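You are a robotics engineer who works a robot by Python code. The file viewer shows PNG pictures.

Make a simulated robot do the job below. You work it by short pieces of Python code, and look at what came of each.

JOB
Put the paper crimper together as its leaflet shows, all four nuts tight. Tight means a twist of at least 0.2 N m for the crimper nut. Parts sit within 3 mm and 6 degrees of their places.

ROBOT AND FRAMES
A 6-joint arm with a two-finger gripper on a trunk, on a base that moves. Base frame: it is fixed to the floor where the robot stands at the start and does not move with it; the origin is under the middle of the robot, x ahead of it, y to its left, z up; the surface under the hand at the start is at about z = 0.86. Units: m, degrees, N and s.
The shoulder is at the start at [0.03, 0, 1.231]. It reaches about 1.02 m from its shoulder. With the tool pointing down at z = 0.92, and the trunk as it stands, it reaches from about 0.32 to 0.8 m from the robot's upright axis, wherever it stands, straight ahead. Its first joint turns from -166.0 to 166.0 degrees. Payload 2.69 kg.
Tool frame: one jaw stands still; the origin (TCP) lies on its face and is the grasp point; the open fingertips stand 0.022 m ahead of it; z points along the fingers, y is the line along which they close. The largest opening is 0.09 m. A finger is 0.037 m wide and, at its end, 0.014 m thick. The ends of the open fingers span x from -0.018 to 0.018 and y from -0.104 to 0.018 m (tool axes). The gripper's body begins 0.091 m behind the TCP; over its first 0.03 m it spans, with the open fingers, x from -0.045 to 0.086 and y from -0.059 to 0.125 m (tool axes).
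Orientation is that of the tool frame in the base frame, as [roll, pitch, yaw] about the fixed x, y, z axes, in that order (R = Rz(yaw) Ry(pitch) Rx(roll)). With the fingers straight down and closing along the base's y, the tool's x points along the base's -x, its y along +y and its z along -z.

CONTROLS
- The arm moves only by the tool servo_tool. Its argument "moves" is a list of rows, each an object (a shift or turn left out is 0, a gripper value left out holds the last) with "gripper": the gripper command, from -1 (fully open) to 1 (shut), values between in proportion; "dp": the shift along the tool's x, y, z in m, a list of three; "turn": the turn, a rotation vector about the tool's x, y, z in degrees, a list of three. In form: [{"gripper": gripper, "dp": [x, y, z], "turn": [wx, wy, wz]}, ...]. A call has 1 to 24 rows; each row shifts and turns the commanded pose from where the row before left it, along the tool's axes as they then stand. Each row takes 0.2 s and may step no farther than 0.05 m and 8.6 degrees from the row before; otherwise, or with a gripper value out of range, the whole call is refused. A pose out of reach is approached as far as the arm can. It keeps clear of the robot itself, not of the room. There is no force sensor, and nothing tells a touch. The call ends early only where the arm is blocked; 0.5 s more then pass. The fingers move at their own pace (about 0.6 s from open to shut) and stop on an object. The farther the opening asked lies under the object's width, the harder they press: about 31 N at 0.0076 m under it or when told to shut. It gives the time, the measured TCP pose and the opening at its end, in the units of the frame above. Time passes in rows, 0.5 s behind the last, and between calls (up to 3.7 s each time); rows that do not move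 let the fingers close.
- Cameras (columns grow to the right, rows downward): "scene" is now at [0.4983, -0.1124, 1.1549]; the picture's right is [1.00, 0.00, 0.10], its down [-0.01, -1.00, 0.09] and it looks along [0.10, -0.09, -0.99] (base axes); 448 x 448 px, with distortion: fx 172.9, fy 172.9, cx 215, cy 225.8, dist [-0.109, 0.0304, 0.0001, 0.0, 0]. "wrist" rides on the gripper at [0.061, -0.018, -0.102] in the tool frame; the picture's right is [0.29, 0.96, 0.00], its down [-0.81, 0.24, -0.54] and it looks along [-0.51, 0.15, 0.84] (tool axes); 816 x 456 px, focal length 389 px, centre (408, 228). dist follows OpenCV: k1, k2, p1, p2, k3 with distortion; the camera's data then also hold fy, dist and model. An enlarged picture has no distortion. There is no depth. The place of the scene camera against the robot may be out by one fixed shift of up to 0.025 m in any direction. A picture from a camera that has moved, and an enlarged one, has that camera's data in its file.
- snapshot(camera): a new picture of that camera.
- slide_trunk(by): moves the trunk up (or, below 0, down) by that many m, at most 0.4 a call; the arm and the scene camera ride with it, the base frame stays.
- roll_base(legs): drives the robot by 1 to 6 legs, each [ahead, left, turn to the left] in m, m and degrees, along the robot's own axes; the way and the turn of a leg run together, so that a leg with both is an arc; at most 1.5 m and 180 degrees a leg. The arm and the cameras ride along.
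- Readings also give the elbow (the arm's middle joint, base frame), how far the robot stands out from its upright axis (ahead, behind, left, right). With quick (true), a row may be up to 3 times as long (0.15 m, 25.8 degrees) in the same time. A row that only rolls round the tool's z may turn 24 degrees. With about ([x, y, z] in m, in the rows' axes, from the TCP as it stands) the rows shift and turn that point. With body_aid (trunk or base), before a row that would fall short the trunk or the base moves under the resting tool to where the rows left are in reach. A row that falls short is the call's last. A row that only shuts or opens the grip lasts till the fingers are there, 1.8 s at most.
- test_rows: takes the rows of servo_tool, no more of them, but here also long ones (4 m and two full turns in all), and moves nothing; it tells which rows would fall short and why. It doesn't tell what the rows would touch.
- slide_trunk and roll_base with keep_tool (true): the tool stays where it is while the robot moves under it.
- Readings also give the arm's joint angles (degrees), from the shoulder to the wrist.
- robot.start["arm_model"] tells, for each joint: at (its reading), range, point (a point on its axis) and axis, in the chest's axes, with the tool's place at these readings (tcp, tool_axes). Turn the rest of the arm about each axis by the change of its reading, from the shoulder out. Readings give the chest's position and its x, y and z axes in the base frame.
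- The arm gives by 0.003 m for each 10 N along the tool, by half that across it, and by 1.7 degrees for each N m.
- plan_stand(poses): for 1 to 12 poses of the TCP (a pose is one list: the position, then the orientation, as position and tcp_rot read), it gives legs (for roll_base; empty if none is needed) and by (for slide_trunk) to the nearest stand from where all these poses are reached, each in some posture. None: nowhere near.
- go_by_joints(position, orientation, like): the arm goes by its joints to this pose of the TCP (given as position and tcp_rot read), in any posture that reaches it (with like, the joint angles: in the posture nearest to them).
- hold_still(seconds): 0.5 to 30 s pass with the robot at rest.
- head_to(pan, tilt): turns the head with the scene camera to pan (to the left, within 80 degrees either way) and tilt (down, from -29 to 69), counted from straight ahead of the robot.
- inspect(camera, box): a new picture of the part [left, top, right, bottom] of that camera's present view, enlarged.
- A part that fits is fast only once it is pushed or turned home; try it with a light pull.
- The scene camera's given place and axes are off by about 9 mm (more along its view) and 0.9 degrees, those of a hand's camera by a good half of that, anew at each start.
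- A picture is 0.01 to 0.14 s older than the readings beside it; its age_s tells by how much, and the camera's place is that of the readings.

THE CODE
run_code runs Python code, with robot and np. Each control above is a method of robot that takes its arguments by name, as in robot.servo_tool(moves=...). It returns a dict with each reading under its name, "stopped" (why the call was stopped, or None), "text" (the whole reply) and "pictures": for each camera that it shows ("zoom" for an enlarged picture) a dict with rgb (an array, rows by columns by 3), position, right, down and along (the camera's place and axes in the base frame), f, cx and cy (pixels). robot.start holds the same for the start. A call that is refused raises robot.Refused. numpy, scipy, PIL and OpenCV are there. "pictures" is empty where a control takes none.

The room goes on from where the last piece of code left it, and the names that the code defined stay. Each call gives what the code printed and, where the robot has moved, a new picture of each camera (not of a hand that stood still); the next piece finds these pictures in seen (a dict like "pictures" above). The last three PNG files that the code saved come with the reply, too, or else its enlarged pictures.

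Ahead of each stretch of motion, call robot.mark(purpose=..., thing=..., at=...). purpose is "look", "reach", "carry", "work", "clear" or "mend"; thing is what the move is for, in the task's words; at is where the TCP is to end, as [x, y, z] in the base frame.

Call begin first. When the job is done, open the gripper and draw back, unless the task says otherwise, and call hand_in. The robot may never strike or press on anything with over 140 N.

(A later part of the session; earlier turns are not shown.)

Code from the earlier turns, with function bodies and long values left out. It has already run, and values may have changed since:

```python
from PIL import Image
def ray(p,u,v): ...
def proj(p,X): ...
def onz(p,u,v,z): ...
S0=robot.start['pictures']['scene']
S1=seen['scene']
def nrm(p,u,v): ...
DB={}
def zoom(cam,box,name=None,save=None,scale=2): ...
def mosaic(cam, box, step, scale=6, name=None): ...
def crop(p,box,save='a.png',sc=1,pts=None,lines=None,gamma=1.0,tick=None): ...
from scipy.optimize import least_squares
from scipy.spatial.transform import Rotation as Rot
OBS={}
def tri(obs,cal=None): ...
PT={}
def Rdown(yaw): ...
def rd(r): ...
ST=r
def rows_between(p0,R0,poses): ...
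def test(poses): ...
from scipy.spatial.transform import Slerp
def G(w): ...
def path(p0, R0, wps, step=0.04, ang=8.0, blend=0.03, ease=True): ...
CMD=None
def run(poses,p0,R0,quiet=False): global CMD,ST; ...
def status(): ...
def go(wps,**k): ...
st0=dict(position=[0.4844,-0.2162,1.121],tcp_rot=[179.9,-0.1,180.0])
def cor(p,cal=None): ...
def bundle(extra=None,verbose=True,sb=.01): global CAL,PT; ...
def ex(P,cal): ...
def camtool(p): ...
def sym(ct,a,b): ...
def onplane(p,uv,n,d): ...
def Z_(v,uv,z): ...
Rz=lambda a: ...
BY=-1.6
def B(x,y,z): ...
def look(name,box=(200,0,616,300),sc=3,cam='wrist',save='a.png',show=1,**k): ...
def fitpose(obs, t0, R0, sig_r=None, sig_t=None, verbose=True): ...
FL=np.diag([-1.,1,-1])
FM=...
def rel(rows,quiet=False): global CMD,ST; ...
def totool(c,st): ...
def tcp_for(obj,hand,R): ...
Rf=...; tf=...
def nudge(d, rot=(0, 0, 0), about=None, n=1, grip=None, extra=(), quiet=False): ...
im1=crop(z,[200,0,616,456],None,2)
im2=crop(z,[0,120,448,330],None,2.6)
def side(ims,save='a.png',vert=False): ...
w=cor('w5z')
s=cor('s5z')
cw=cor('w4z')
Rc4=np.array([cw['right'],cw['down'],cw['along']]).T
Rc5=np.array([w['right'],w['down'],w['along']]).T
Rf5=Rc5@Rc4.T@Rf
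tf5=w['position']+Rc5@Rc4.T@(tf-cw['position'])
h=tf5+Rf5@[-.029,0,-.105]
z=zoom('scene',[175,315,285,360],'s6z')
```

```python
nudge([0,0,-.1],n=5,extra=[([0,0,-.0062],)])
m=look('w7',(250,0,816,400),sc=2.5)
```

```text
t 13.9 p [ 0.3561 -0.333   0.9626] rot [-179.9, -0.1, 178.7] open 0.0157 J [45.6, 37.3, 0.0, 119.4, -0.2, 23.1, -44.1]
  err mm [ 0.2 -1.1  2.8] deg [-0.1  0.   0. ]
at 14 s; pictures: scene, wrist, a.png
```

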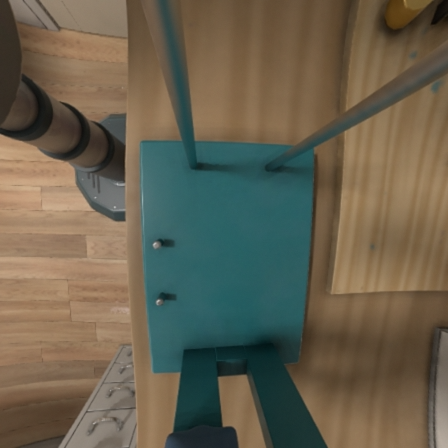

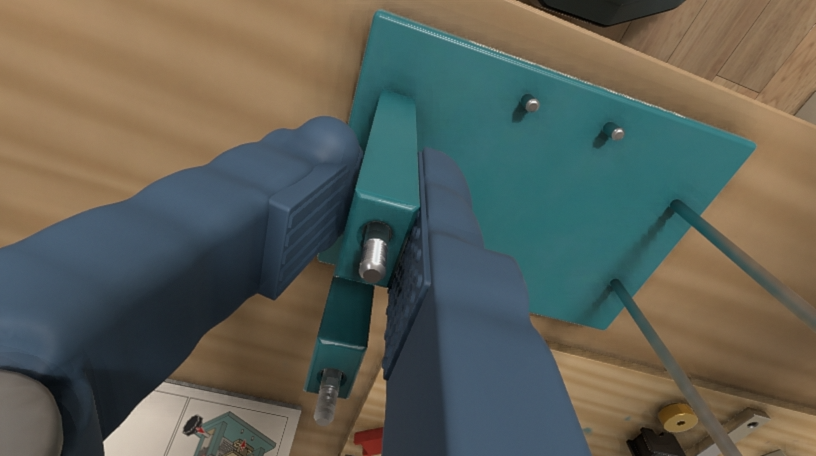

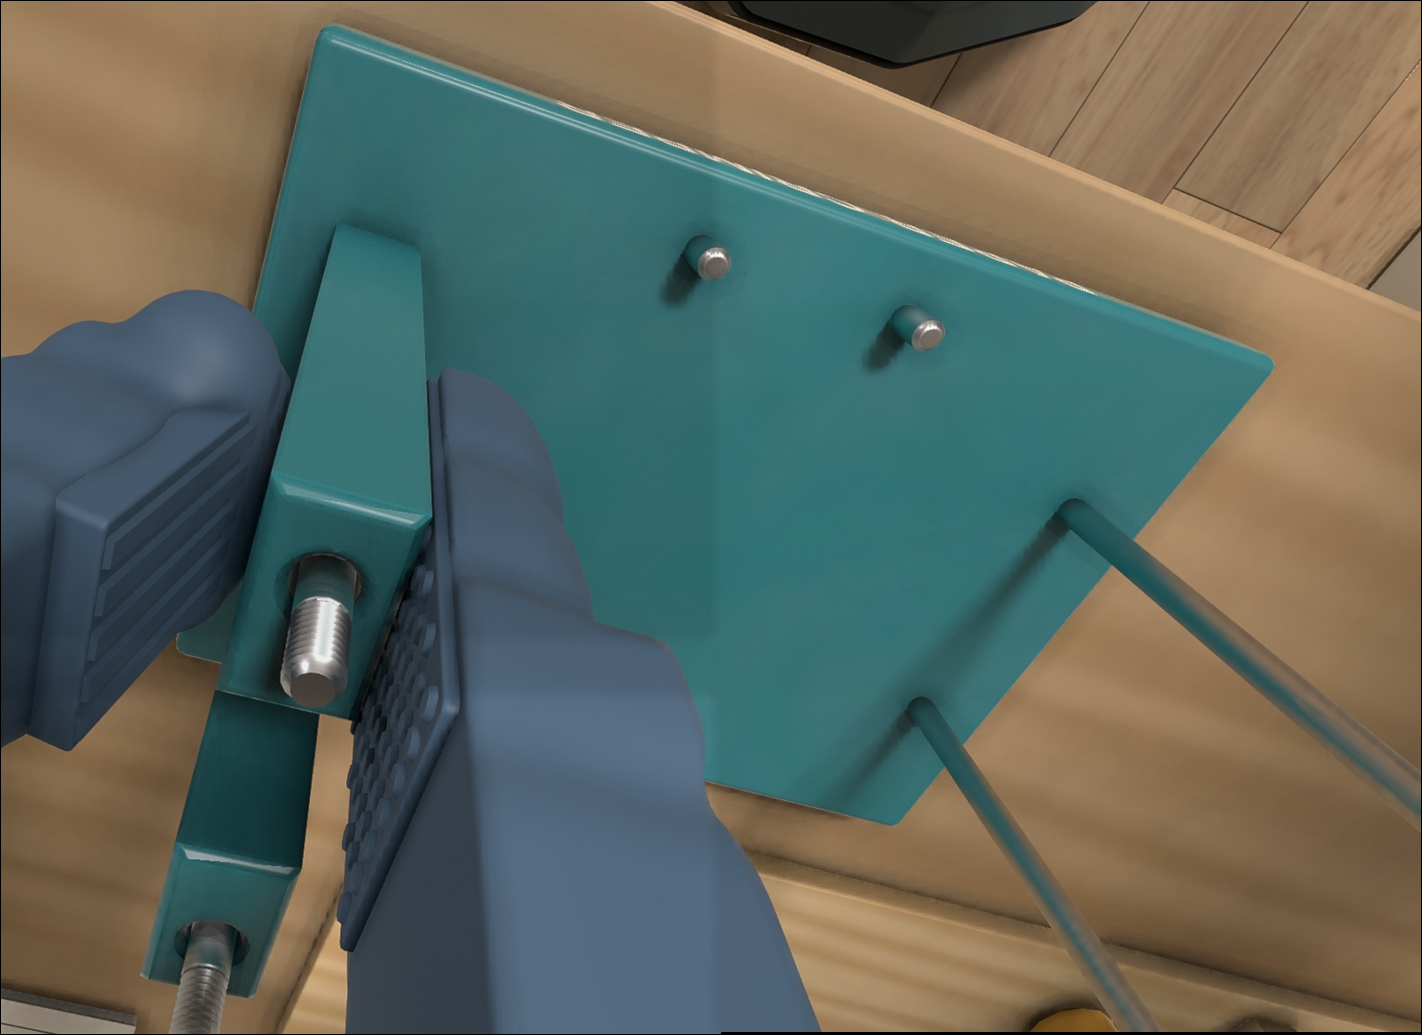

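```python
OBS['w7']=dict(pR=(714,265),pL=(929,336),RN=(314,689))
EST=[np.array([.3559,-.3324,.9607]),rd(ST)[1]]
LOG=[]
def run(poses,p0,R0,quiet=False,gain=.3):
    global ST,CMD,EST
    rows=rows_between(p0,R0,poses)
    for i in range(0,len(rows),24):
        ST=robot.servo_tool(moves=rows[i:i+24])
        if ST['stopped']: print('STOPPED',ST['stopped']);break
    CMD=(np.array(poses[-1][0]),poses[-1][1])
    p,R=rd(ST);e=Rot.from_matrix(R@CMD[1].T).as_rotvec()
    LOG.append((p-CMD[0],np.degrees(e)))
    if ST['stopped']: EST=[p,R]
    else: EST=[CMD[0]+gain*(p-CMD[0]),Rot.from_rotvec(gain*e).as_matrix()@CMD[1]]
    if not quiet: status()
    return not ST['stopped']
def go(wps,gain=.3,pre=(),post=(),**k):
    p,R=EST;pre=list(pre)
    p1,R1=(pre[-1][0],pre[-1][1]) if pre else (p,R)
    return run(pre+path(p1,R1,wps,**k)+list(post),p,R,gain=gain)
def nudge(d,rot=(0,0,0),about=None,n=1,grip=None,extra=(),quiet=False,gain=0):
    p,R=EST;dR=Rot.from_rotvec(np.radians(rot)).as_matrix()
    c=p if about is None else np.array(about)
    p1=c+dR@(p-c)+np.array(d);R1=dR@R
    sl=Slerp([0,1],Rot.from_matrix([R,R1]))
    poses=[(p+(p1-p)*(i+1)/n,sl((i+1)/n).as_matrix(),grip) for i in range(n)]
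    for e in extra:
        p1=p1+np.array(e[0]);poses.append((p1,R1,e[1] if len(e)>1 else None))
    return run(poses,p,R,quiet,gain)
c=(PT['fBn']+PT['fBf'])/2;u=PT['fBf']-PT['fBn'];a=np.degrees(np.arctan2(u[1],u[0]));print(c,a)
g=c+Rz(a)@np.array([-.0255,.0078,-.02]);ty=Rz(a)@np.array([0,1.,0])
p,R=EST
robot.mark(purpose='clear',thing='side frame',at=(p+[0,.003,.075]).tolist())
run([(p,R,G(.034)),(p+[0,.003,.012],R),(p+[0,.003,.045],R),(p+[.004,.006,.08],R)],p,R,gain=0)
robot.mark(purpose='reach',thing='second side frame',at=g.tolist())
go([(g+ty*.004+[0,0,.09],Rdown(a)),(g+ty*.004,Rdown(a))],blend=.04)
m=look('w8',(260,60,500,420),sc=3)
```

```text
[ 0.6509 -0.0101  0.9751] 53.60527693237293
t 15.6 p [ 0.3592 -0.3293  1.0412] rot [180.0, -0.1, 178.7] open 0.0344 J [44.7, 27.7, 0.0, 119.1, -0.2, 33.2, -43.3]
  err mm [-0.7 -2.9  0.5] deg [ 0.1 -0.  -0. ]
t 19.5 p [ 0.6257 -0.0231  0.9563] rot [179.8, 0.3, -126.5] open 0.0344 J [2.3, 48.8, 0.0, 93.5, 0.3, 37.5, -56.1]
  err mm [-0.6  0.5  1.2] deg [ 0.36 -0.02 -0.1 ]
at 20 s; pictures: scene, wrist, a.png
```

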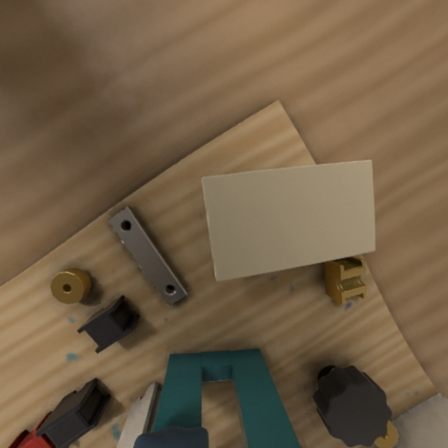

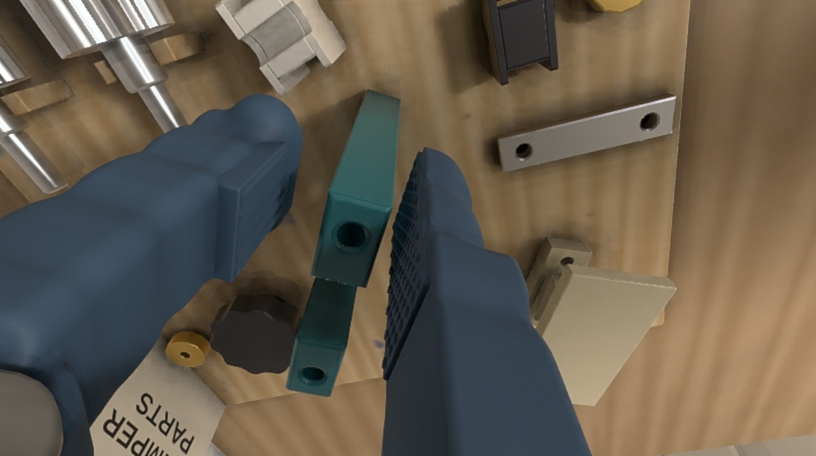

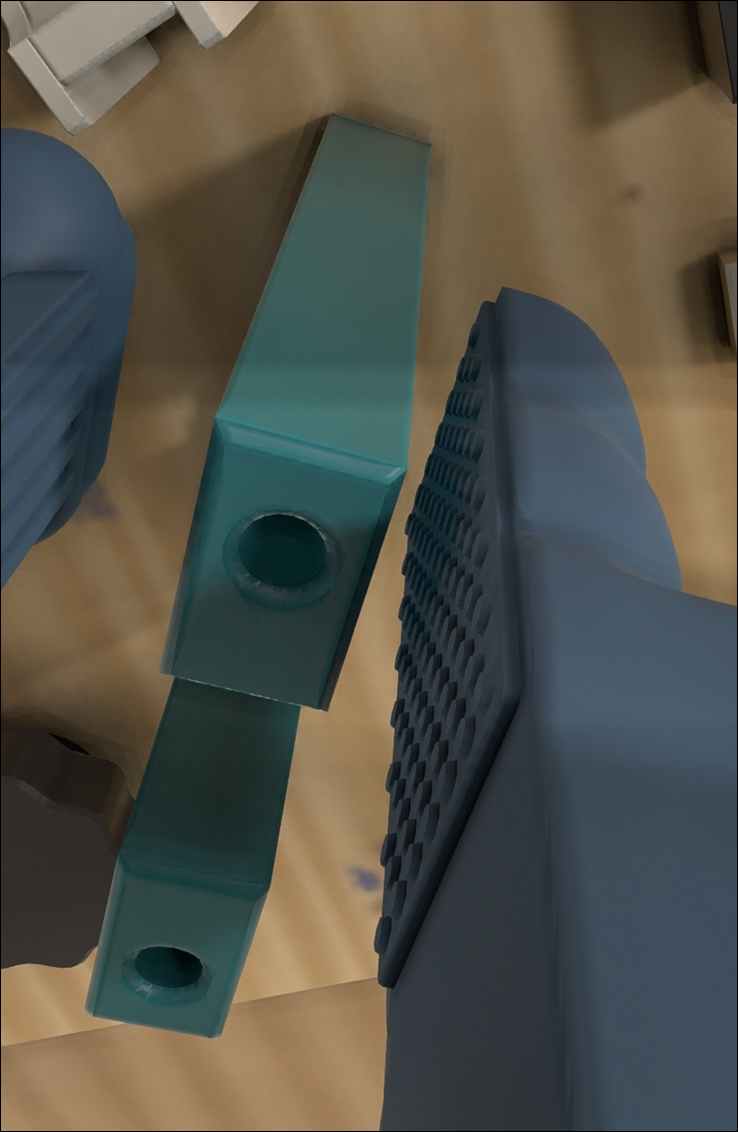

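```python
uv=[(216,418),(408,468),(328,711),(161,673),(118,854),(271,885),(221,1037),(85,1012),(332,113),(431,144),(282,557),(167,973)]
t,R=fitpose([(camtool(DB['w8']),FM,uv)],np.array([-.026,-.012,-.02]),FL)
look('w8f',(0,0,816,456),sc=3,save=None);look('s8',(20,90,448,448),sc=4,cam='scene',save=None)
print(DB['s8']['rgb'].shape)
nudge(EST[1]@np.array([0,t[1]+.0076,0]),grip=G(.026),extra=[([0,0,0],1)])
m=look('w9',(260,60,500,420),sc=3)
```

```text
fit t [-27.05 -13.02 -19.62] rot [ 0.2  -0.07  0.1 ] res [ 2.  1. -3.  0. -2.  0.  1.  0.  3.  1. -2.  1. -2.  1.  1.  1.  2. -0. -2. -1.  1. -5.  1. -2.]
(1598, 1910, 3)
t 20.2 p [ 0.6296 -0.0262  0.9555] rot [179.8, 0.1, -126.6] open 0.0155 J [2.6, 49.3, 0.0, 92.4, 0.3, 38.1, -56.3]
  err mm [-0.9  0.5  0. ] deg [ 0.09  0.11 -0.17]
at 20 s; pictures: scene, wrist, a.png
```

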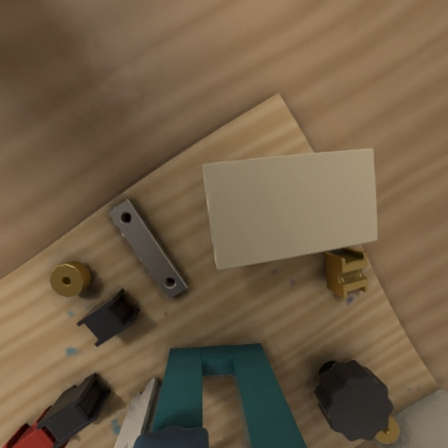

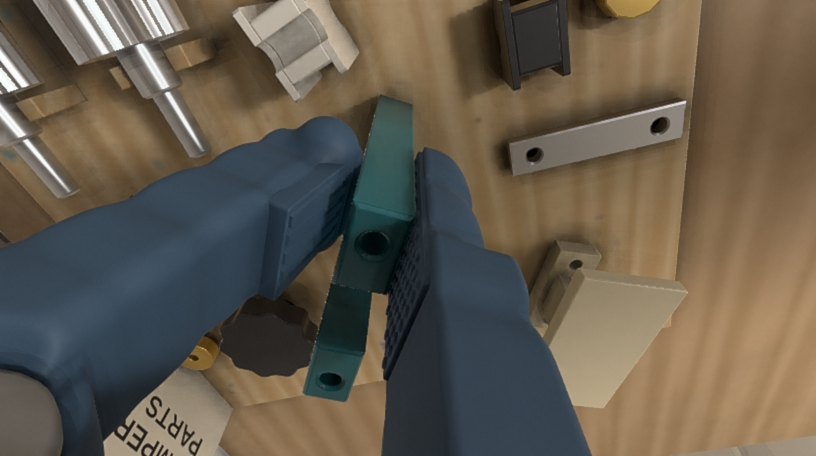

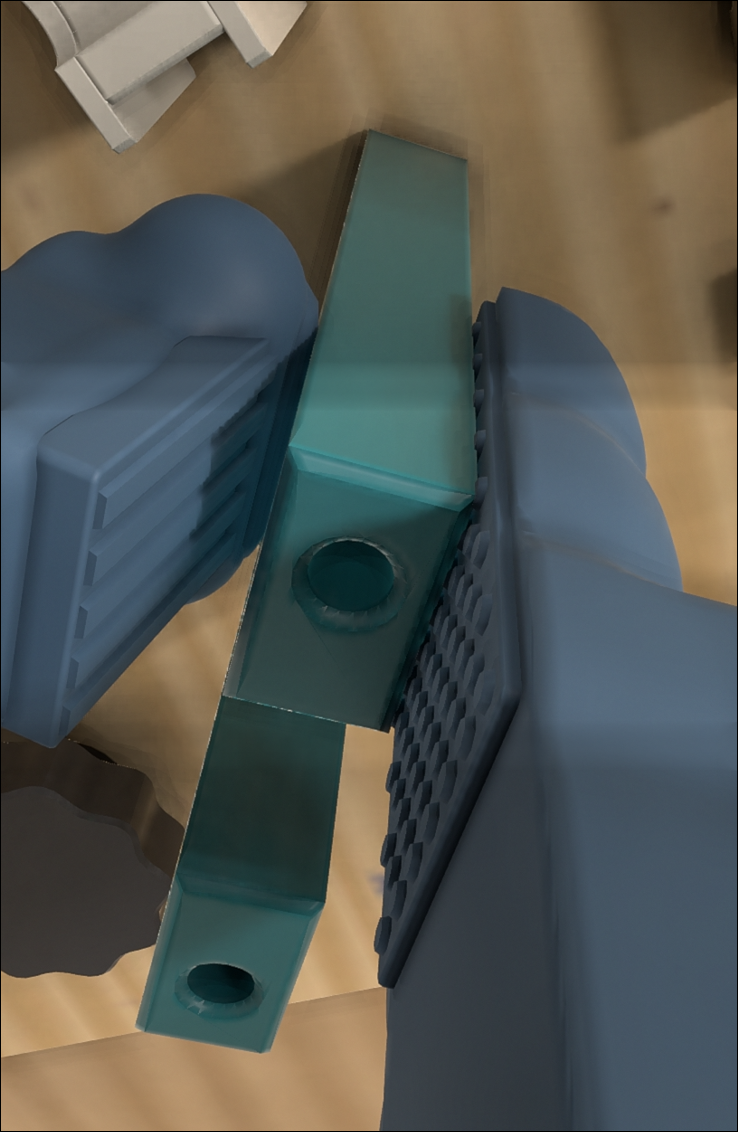

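```python
uv=[(289,446),(476,496),(389,732),(222,696),(176,873),(326,902),(270,1053),(135,1027),(368,129),(468,159),(350,584),(220,989)]
hand,Rh=fitpose([(camtool(DB['w9']),FM,uv)],np.array([-.026,-.008,-.02]),FL)
BC=np.array([.3813,-.2601,.876]);BY=-1.5
Rb=Rz(BY)@Rh.T
tgt=tcp_for(B(0,.08,.1215+.105+.004),hand,Rb);print(tgt)
p,R=EST
robot.mark(purpose='carry',thing='second side frame',at=(tgt-[0,0,.1255]).tolist())
go([(p+[0,0,.075],R),([.5,-.1,1.115],Rdown(25)),(tgt+[.01,0,.02],Rb),(tgt,Rb)],blend=.04)
z=zoom('wrist',[340,50,476,126],'w10z');z['st']=ST
z=zoom('scene',[175,315,285,360],'s10z');z['st']=ST
side([crop('w10z',[200,0,616,456],None,1.5),crop('s10z',[0,120,448,330],None,2)])
```

```text
fit t [-27.63  -6.98 -20.  ] rot [ 0.18 -0.03  0.14] res [ 2.  1. -2. -0. -3.  1.  3. -0.  2.  1. -3.  2. -2.  0.  2.  2.  3. -1. -3. -1.  0. -7.  0. -2.]
[ 0.3559 -0.1724  1.0865]
t 23.2 p [ 0.3555 -0.1723  1.0867] rot [-179.8, 0.0, 178.6] open 0.015 J [27.8, 12.8, 0.0, 134.1, -0.2, 33.1, -26.2]
  err mm [-0.4  0.1  0.2] deg [-0.38 -0.02 -0.04]
at 23 s; pictures: scene, wrist, a.png
```

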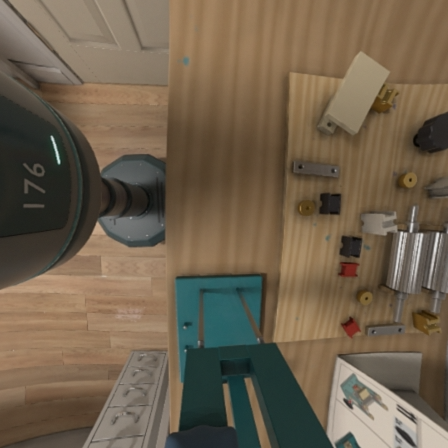

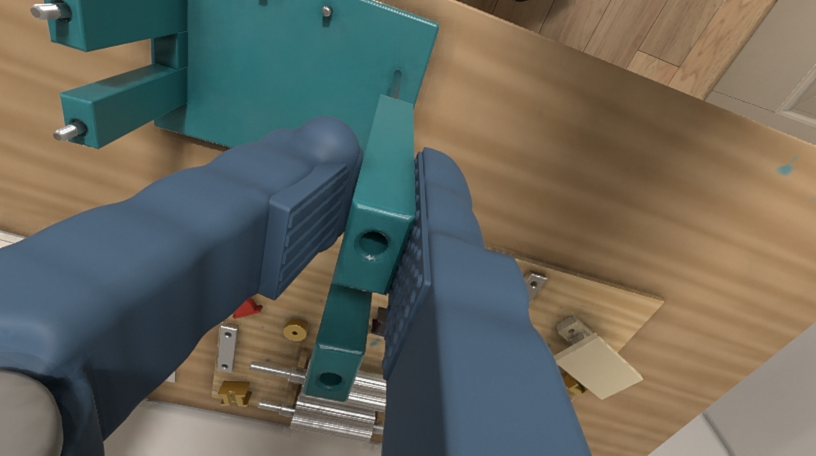

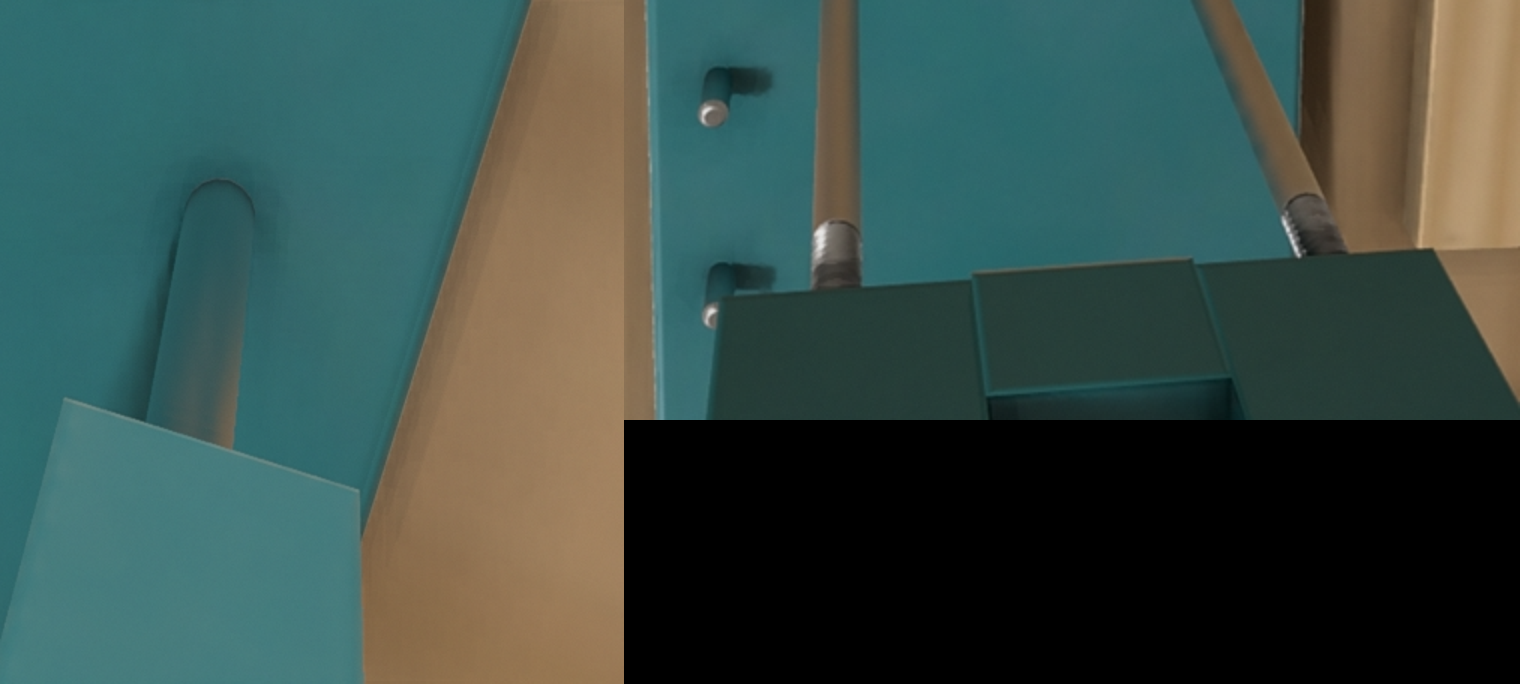

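```python
look('s10',(270,40,448,360),sc=6,cam='scene',save=None)
nudge([.0008,0,-.002],extra=[([0,0,-.005],),([0,0,-.006],),([0,0,-.006],)])
z=zoom('wrist',[340,50,476,126],'w11z');z['st']=ST
z=zoom('scene',[175,315,285,360],'s11z');z['st']=ST
side([crop('w11z',[200,0,616,456],None,1),crop('s11z',[0,120,448,330],None,2)])
```

```text
t 24.4 p [ 0.3562 -0.1725  1.0679] rot [179.9, -0.1, 178.6] open 0.015 J [28.0, 15.3, 0.0, 134.6, 0.1, 30.1, -26.7]
  err mm [-0.4 -0.1  0.3] deg [ 0.03  0.08 -0.03]
at 24 s; pictures: scene, wrist, a.png
```

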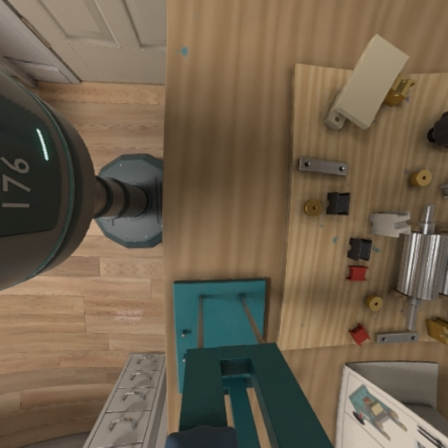

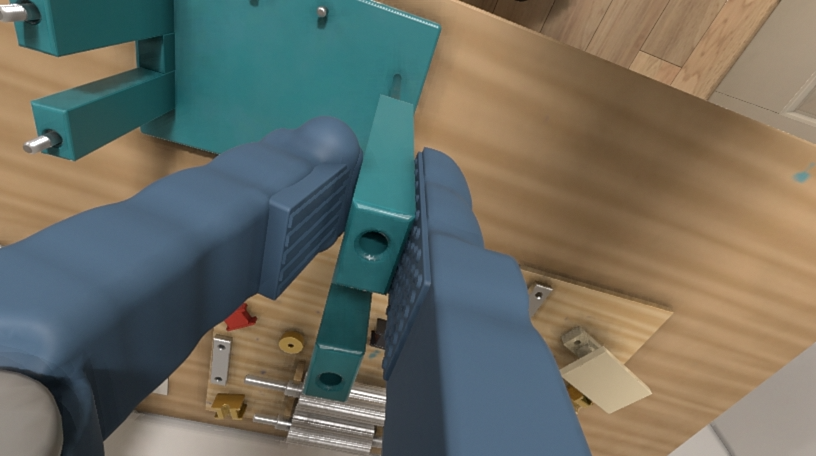

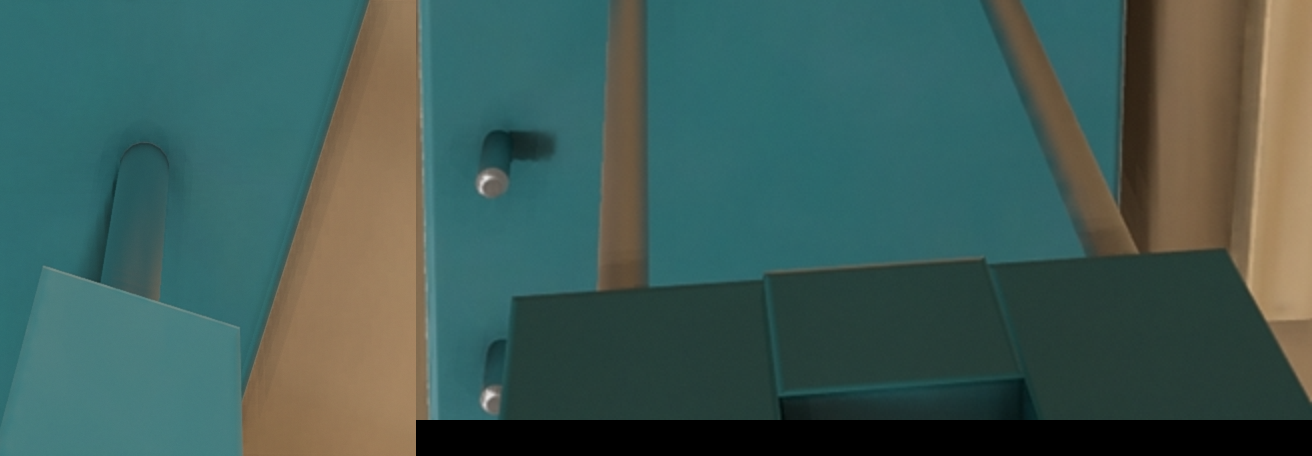

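```python
nudge([0,0,-.1],n=5,extra=[([0,0,-.0068],)])
look('w12',(0,0,816,456),sc=2,save=None)
crop('s8',[0,0,1910,1598],'a.png',.9)
crop('s10',[0,0,DB['s10']['rgb'].shape[1],DB['s10']['rgb'].shape[0]],'b.png',.8);print(DB['s10']['rgb'].shape)
```

```text
t 25.9 p [ 0.3571 -0.1715  0.962 ] rot [-179.9, 0.0, 178.6] open 0.015 J [28.0, 31.2, 0.0, 136.0, 0.0, 12.7, -26.7]
  err mm [0.5 0.9 1.2] deg [-0.17 -0.02 -0.03]
(2166, 1246, 3)
at 26 s; pictures: scene, wrist, a.png, b.png
```

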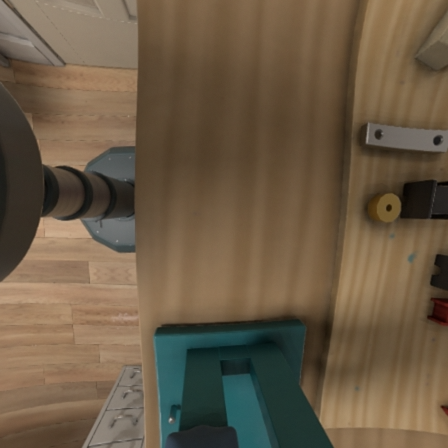

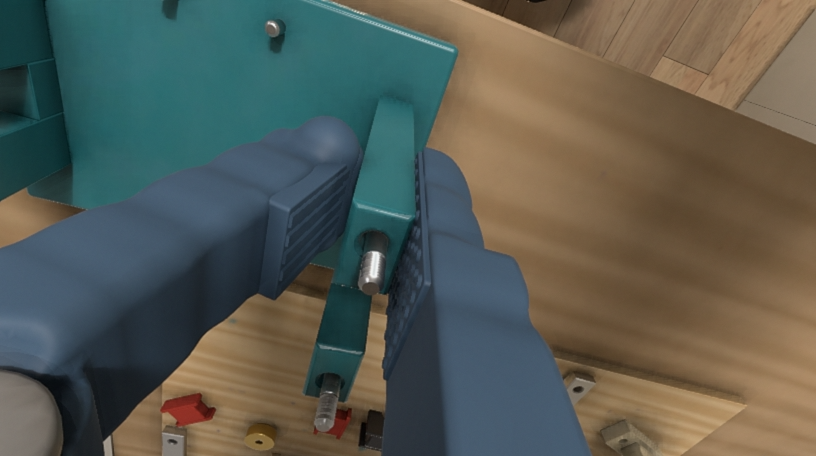

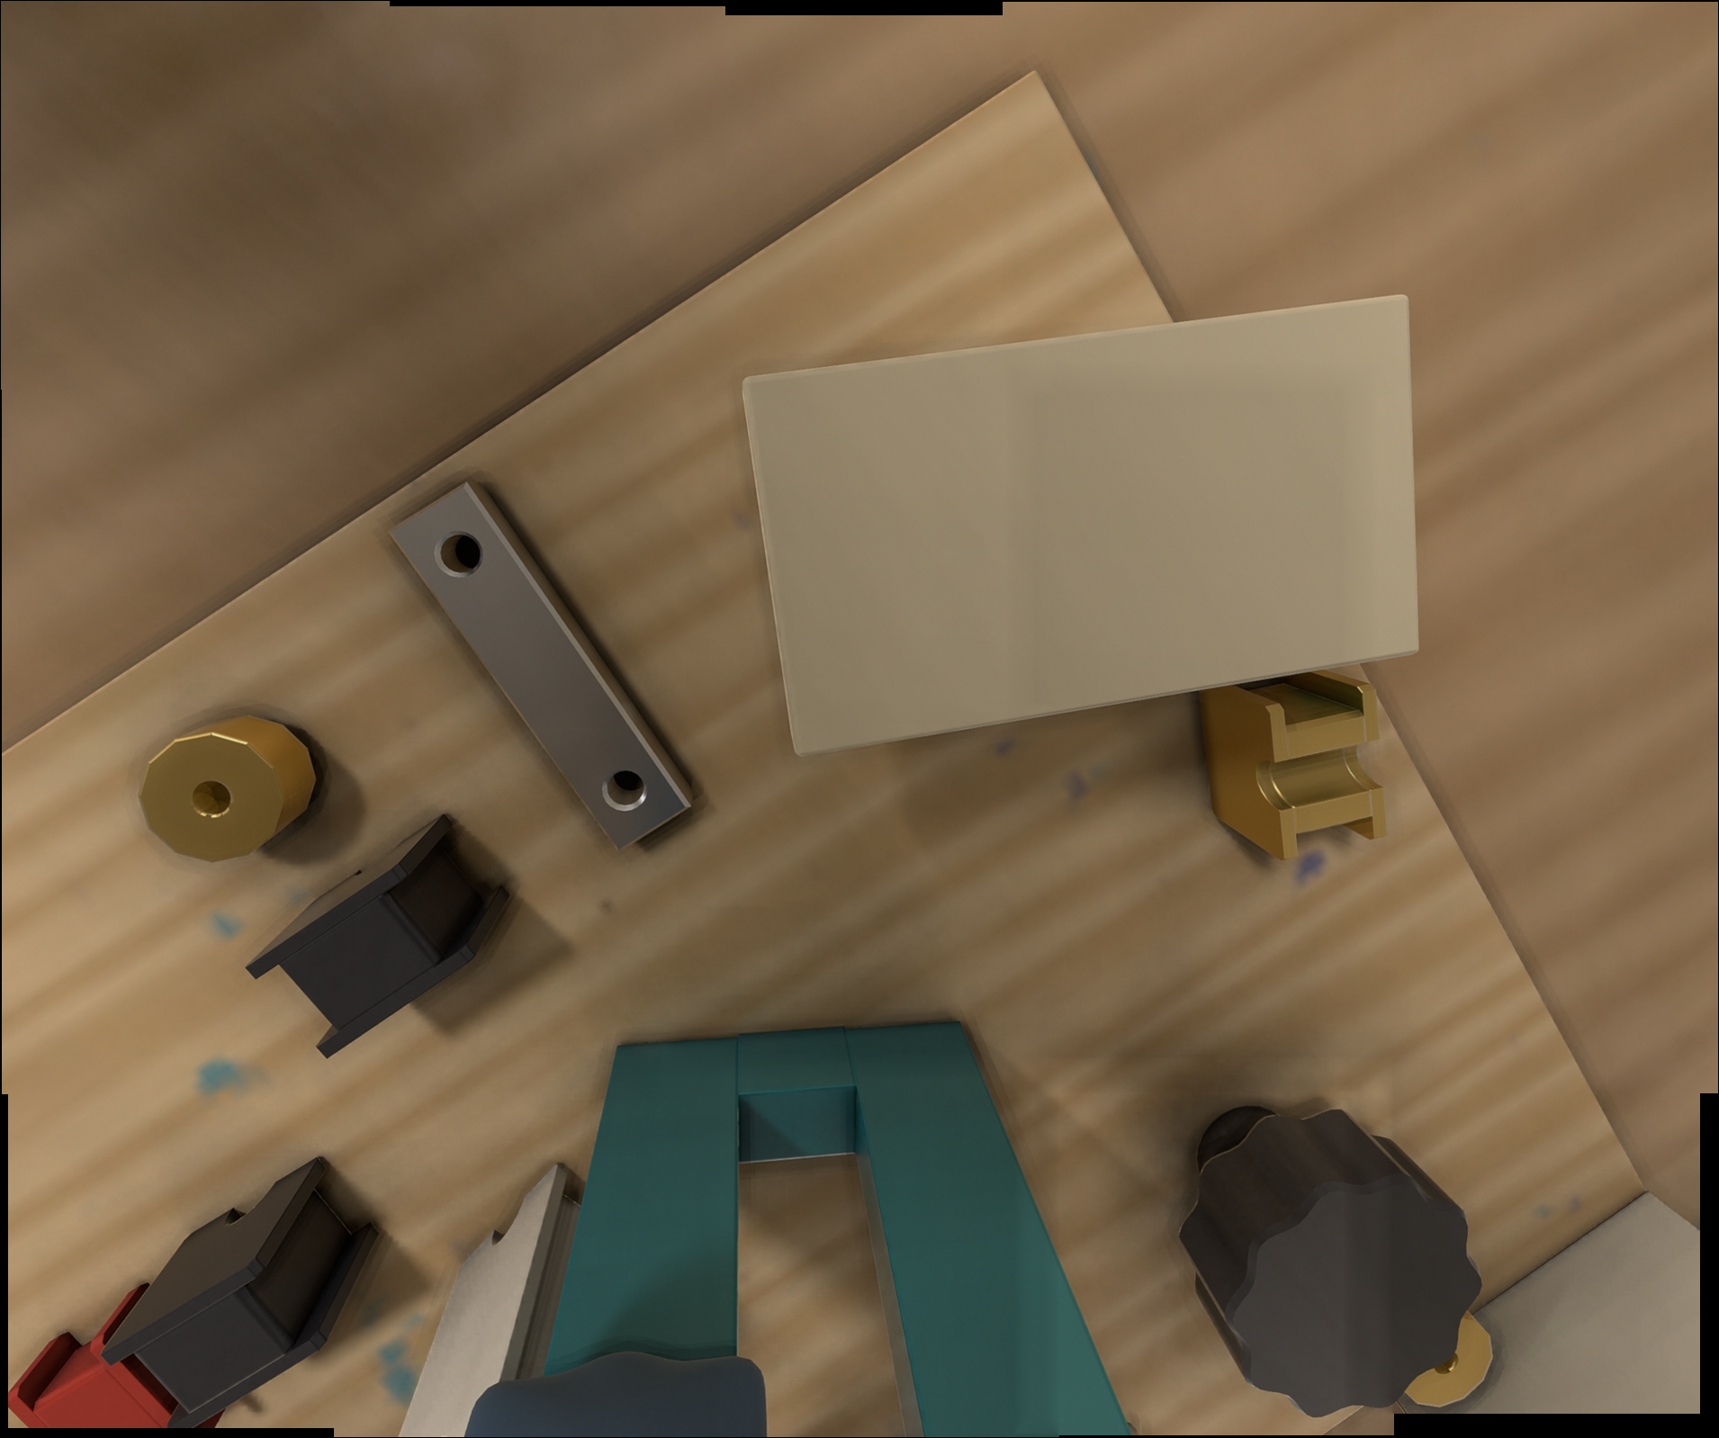

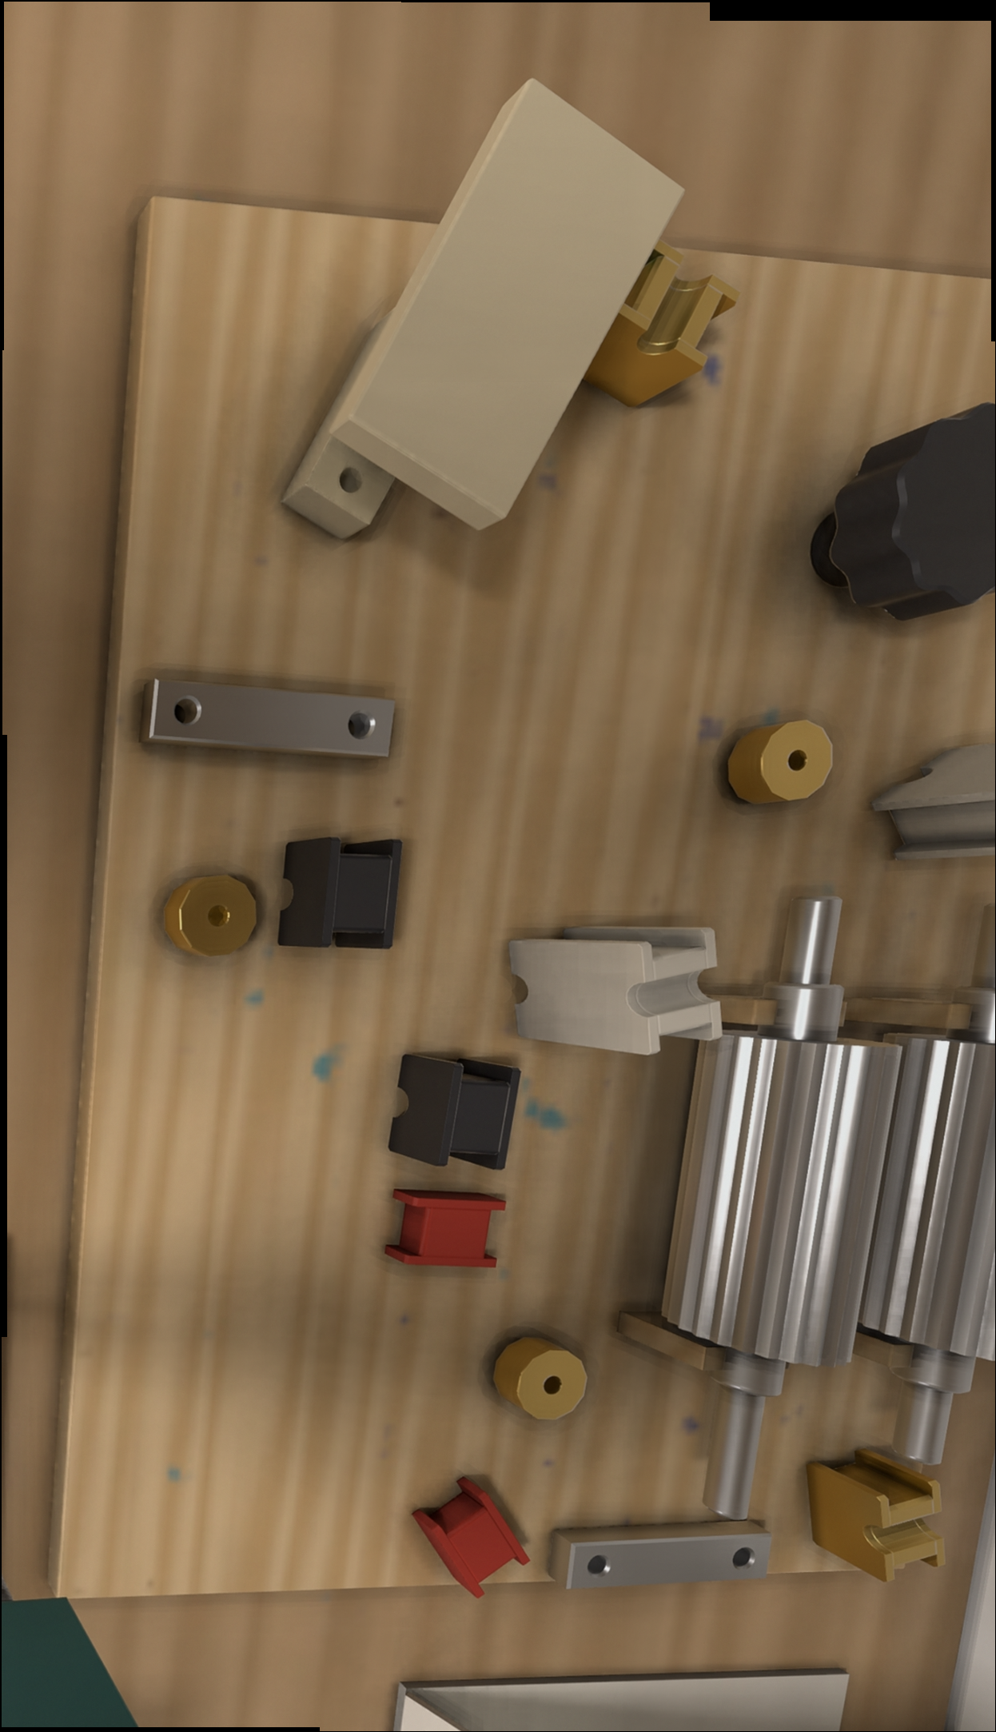

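```python
sc_=lambda d,s:{k:(v[0]/s,v[1]/s) for k,v in d.items()}
OBS['s8']=sc_(dict(bNL=(1035,71),sAn=(458,554),sAf=(624,790),n1=(211,798),p1=(225,926),p2=(217,1076),p3=(1310,866),bFL=(1646,1191),n4=(1447,1362)),.9)
OBS['s10']=sc_(dict(bNL=(153,197),sAn=(188,710),sAf=(362,724),n1=(219,915),n3=(798,760),n2=(553,1385),sBn=(599,1565),sBf=(745,1558),p1=(254,998),p2=(322,1066),p3=(712,370),p5=(548,1463),p6=(405,1319),th=(350,479),bNR=(57,1598)),.8)
sd=bundle(ex)
ZB=np.mean([PT[k][2] for k in['p1','p2','p3','p5','p6']]);print('board',ZB)
for k in('n1','n2','n3','n4','sAn','sAf','sBn','sBf','LN','LF','RN','pL','pR','th','bFL','bFR','lf'): print(k,PT[k])
def boxc(L,W,H): return np.array([[sx*L/2,sy*W/2,z] for z in(H,0) for sx in(-1,1) for sy in(-1,1)])
def fitbox(obs,x0,fixdim=False):
    # obs: {view:[pixels of outer corners]}; x0: x,y,yaw,L,W,H
    x=np.array(x0,float)
    cams={v:cor(v) for v in obs}
    def P(x): return boxc(*x[3:])@Rz(x[2]).T+[x[0],x[1],ZB]
    for it in range(4):
        asg={v:[int(np.argmin(np.linalg.norm(proj(cams[v],P(x))-np.array(q),axis=1))) for q in obs[v]] for v in obs}
        f=lambda x:np.concatenate([(proj(cams[v],P(x)[asg[v]])-np.array(obs[v])).ravel() for v in obs]+[(x[3:]-x0[3:])/(1e-5 if fixdim else 3e-3)])
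        s=least_squares(f,x,x_scale=[.001,.001,1,.001,.001,.001],loss='soft_l1',f_scale=3);x=s.x
    print(np.round(x[:2],4),'yaw %.1f'%x[2],'LWH',np.round(x[3:]*1e3,1),'rms %.1f max %.1f'%(np.sqrt((s.fun**2).mean()),abs(s.fun).max()),asg)
    return x
d=lambda L,s:[(a/s,b/s) for a,b in L]
def guess(v,uvs,H):
    q=np.array([onz(cor(v),a,b,ZB+H) for a,b in uvs]);u=q[1]-q[0];return [*q.mean(0)[:2],np.degrees(np.arctan2(u[1],u[0])),np.linalg.norm(u),np.linalg.norm(q[2]-q[0]),H]
PARTS={}
def part(name,obs,H):
    v=list(obs)[0];print(name,end=' ');PARTS[name]=fitbox(obs,np.array(guess(v,obs[v][:4],H)))
part('brassA',dict(s2=[(1613,377),(1722,445),(1659,294),(1763,363),(1578,433),(1679,496)],s8=d([(1268,706),(1283,860),(1376,686),(1386,835),(1212,808)],.9),s3=[(2388,652+200),(2388,985),(2282,845),(2282,968)]),.025)
part('brassB',dict(s2=[(1984,1783),(1996,1883),(2056,1768),(2068,1866),(1931,1752),(1941,1848)],s10=d([(878,1498),(888,1580),(938,1483),(945,1562),(808,1462),(814,1540)],.8),s1=[(1397,655),(1398,755),(1450,641),(1371,650),(1372,742)]),.025)
part('whiteA',dict(s2=[(1626,1103),(1641,1233),(1710,1089),(1727,1217),(1549,1116),(1562,1229)],s10=d([(641,942),(648,1053),(714,928),(722,1036),(509,941),(516,1036)],.8),s3=[(1300+531,200+1127),(1300+422,200+1230),(1300+592,200+1193),(1300+486,200+1293),(1300+413,200+1030),(1300+323,200+1112)]),.04)
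part('whiteB',dict(s2=[(2222,867),(2117,934),(2257,943),(2152,1011),(1980,972),(2013,1037)],w1=[(521,1156),(595,1186),(628,1002),(690,1032)]),.04)
part('blackA',dict(s2=[(1294,978),(1285,1104),(1379,984),(1371,1110)],s8=d([(246,968),(396,866),(327,1058),(474,955),(444,815)],.9),s10=d([(330,837),(322,946),(402,840),(392,948),(286,843),(278,945)],.8)),.025)
part('blackB',dict(s2=[(1449,1249),(1433,1369),(1530,1257),(1514,1376),(1425,1247),(1411,1360)],s10=d([(452,1058),(436,1163),(521,1068),(505,1169),(403,1054),(388,1152)],.8)),.025)
part('redA',dict(s2=[(1419,1412),(1538,1421),(1411,1490),(1529,1499)],s1=[(821,137),(978,163),(842,290),(985,308)],s10=d([(397,1192),(506,1201),(389,1257),(496,1267)],.8)),.012)
part('redB',dict(s2=[(1516,1757),(1580,1852),(1453,1797),(1518,1893)],s1=[(1037,686),(1099,773),(987,738),(1053,822)],s4=[(1434,347),(1484,430),(1375,388),(1427,469)]),.012)
```

```text
s2 rms 0.68 worst p6 1.7 [-0.15  0.15  0.04] [ 0.02  0.02 -0.  ]
w0 rms 0.88 worst fAn 1.6 [ 0.37 -0.21  0.29] [0.03 0.01 0.05]
s1 rms 0.55 worst bNR 0.8 [ 0.13  0.14 -0.01] [ 0.02  0.   -0.01]
w1 rms 0.85 worst fAn 1.6 [-0.1  -0.   -0.06] [ 0.09  0.02 -0.01]
s3 rms 0.93 worst fAn 1.8 [ 0.1   0.24 -0.07] [-0.06 -0.05 -0.  ]
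w4 rms 0.81 worst p2 1.5 [0.09 0.45 0.26] [-0.05  0.02 -0.02]
s4 rms 0.74 worst bNR 1.6 [-0.13  0.03  0.05] [ 0.02 -0.02 -0.02]
w7 rms 0.39 worst pL 0.5 [-0.34 -0.24 -0.53] [-0.07  0.04 -0.  ]
s8 rms 0.36 worst p1 0.6 [-0.08 -0.22  0.07] [ 0.02 -0.02  0.02]
s10 rms 0.78 worst p3 1.3 [ 0.13 -0.33 -0.07] [0.01 0.01 0.01]
cost 36.70488648768341
scene [ -2.6  -0.6 -16.7] [-0.65 -0.48  0.08] [-0.8  0.3  1.3 -6.3 14.3 -0.9]
wrist [1.7 3.  1.7] [ 0.13 -0.09 -0.44] sd [0.8 2.1 3.1] [0.09 0.1  0.1 ]
board 0.8705803484567272
n1 [ 0.5249 -0.0546  0.8826]
n2 [ 0.6512 -0.2199  0.8829]
n3 [ 0.7216 -0.009   0.8826]
n4 [0.8168 0.0713 0.8822]
sAn [0.5152 0.0092 0.8786]
sAf [0.5729 0.0045 0.8787]
sBn [ 0.6798 -0.2936  0.8786]
sBf [ 0.7377 -0.2957  0.8787]
LN [ 0.3542 -0.1798  0.9973]
LF [ 0.4124 -0.1808  0.9978]
RN [ 0.3503 -0.3391  0.9979]
pL [ 0.3266 -0.2368  0.8876]
pR [ 0.3255 -0.2807  0.8876]
th [0.5628 0.0763 0.882 ]
bFL [0.838  0.1442 0.8707]
bFR [ 0.8185 -0.3138  0.8704]
lf [ 0.6202 -0.3507  0.8641]
brassA [0.6568 0.1229] yaw -26.6 LWH [33.3 23.  19.3] rms 2.0 max 5.1 {'s2': [0, 2, 1, 3, 4, 6], 's8': [0, 2, 1, 3, 6], 's3': [0, 2, 4, 6]}
brassB [ 0.7862 -0.2801] yaw -78.5 LWH [32.9 23.3 19.4] rms 1.9 max 6.4 {'s2': [0, 2, 1, 3, 4, 6], 's10': [0, 2, 1, 3, 4, 6], 's1': [0, 2, 1, 4, 6]}
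whiteA [ 0.6509 -0.0802] yaw -80.1 LWH [33.2 23.3 39.8] rms 1.3 max 2.5 {'s2': [0, 2, 1, 3, 4, 6], 's10': [0, 2, 1, 3, 4, 6], 's3': [0, 2, 1, 3, 4, 6]}
whiteB [ 0.7879 -0.0226] yaw -147.3 LWH [32.9 22.7 39.7] rms 1.3 max 3.5 {'s2': [0, 2, 1, 3, 6, 7], 'w1': [1, 0, 7, 6]}
blackA [ 0.5661 -0.0488] yaw -92.6 LWH [33.2 23.1 19.1] rms 1.1 max 3.2 {'s2': [0, 2, 1, 3], 's8': [2, 0, 3, 1, 4], 's10': [0, 2, 1, 3, 4, 6]}
blackB [ 0.6102 -0.1214] yaw -96.0 LWH [33.7 23.7 18.8] rms 1.6 max 5.4 {'s2': [0, 2, 1, 3, 4, 6], 's10': [0, 2, 1, 3, 4, 6]}
redA [ 0.6143 -0.1645] yaw -5.2 LWH [36.6 22.9  6.7] rms 3.0 max 7.6 {'s2': [1, 3, 0, 2], 's1': [1, 3, 0, 2], 's10': [1, 3, 0, 2]}
redB [ 0.632  -0.2804] yaw -56.0 LWH [35.  23.   8.1] rms 2.4 max 6.5 {'s2': [1, 3, 4, 2], 's1': [1, 3, 0, 2], 's4': [1, 3, 0, 2]}
at 26 s; pictures: none, as the robot has not moved
```

```python
c1=cor(S1)
ft=onz(cor('s2'),2000,2012,.864);print('foot far corner',ft)
u=ft-PT['lf'];n=np.array([-u[1],u[0],0]);n/=np.linalg.norm(n)
TL=onplane(c1,(336,216),n,n@PT['lf']);print('leaflet TL',TL,'BR',onz(c1,192,265,.864))
print('wall',onz(cor('s2'),2290,1000,.864),onz(cor('s2'),2130,2090,.864),onz(cor('w1'),440,1120,.864),onz(cor('w1'),590,1280,.864))
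print('sign foot',onz(cor('s2'),2211,703,.8706),onz(cor('s2'),2224,707,.8706),onz(cor('s2'),2253,381,.8706),onz(cor('w1'),638,1204,.8706))
S0['st']=st0;S0['cam']='scene'
for uv in[(447,33),(447,102),(420,116),(410,62)]:
    print(uv,onplane(cor(S0),uv,[0,1,0],.05 if uv[1]>100 else .144))
print('table',[tri([('s2',a),('s8',(b[0]/.9,b[1]/.9)),('s10',(c[0]/.8,c[1]/.8))]) for a,b,c in[((1216,470),(745,379),(352,417)),((1404,590),(796,752),(504,516)),((1600,223),(1418,650),(685,190)),((1415,92),(1408,296),(533,79))]])
# rollers: shaft ends and body ends
for nm,o in dict(R1L=[('s2',(1869,1066)),('s10',(819/.8,899/.8)),('w1',(766,996)),('s3',(600+1368,1100+397))],R1R=[('s2',(1785,1790)),('s1',(1250,673)),('s10',(726/.8,1510/.8)),('w1',(321,272)),('w0',(216,805))],R2L=[('s2',(2106,1082)),('w1',(547,1032)),('s3',(600+1470,1100+600))],R2R=[('s2',(2018,1735)),('s1',(1428,596)),('w1',(84,436)),('w0',(222,955))]).items():
    PT[nm]=tri(o);print(nm,PT[nm])
crop('w8f',[0,0,2448,1368],'a.png',.7)
print(ST['stands out'])
```

```text
foot far corner [ 0.8102 -0.3636  0.864 ]
leaflet TL [ 0.7727 -0.3611  1.1239] BR [ 0.5908 -0.776   0.864 ]
wall [ 0.8787 -0.0276  0.864 ] [ 0.8612 -0.3959  0.864 ] [0.8856 0.0012 0.864 ] [0.8894 0.1043 0.864 ]
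sign foot [0.8346 0.0562 0.8706] [0.8389 0.0552 0.8706] [0.8382 0.1443 0.8706] [0.8354 0.0566 0.8706]
(447, 33) [0.828  0.144  0.9453]
(447, 102) [0.8239 0.05   0.9651]
(420, 116) [0.8299 0.05   0.9392]
(410, 62) [0.8308 0.144  0.915 ]
table [array([0.5278, 0.069 , 0.9252]), array([0.5704, 0.0457, 0.9252]), array([0.613 , 0.1235, 0.9256]), array([0.5705, 0.1468, 0.9254])]
R1L [ 0.713  -0.0541  0.8973]
R1R [ 0.7014 -0.2599  0.8976]
R2L [ 0.7837 -0.0576  0.8965]
R2R [ 0.7714 -0.2455  0.8992]
[0.414, 0.27, 0.27, 0.27]
at 26 s; pictures: a.png
```

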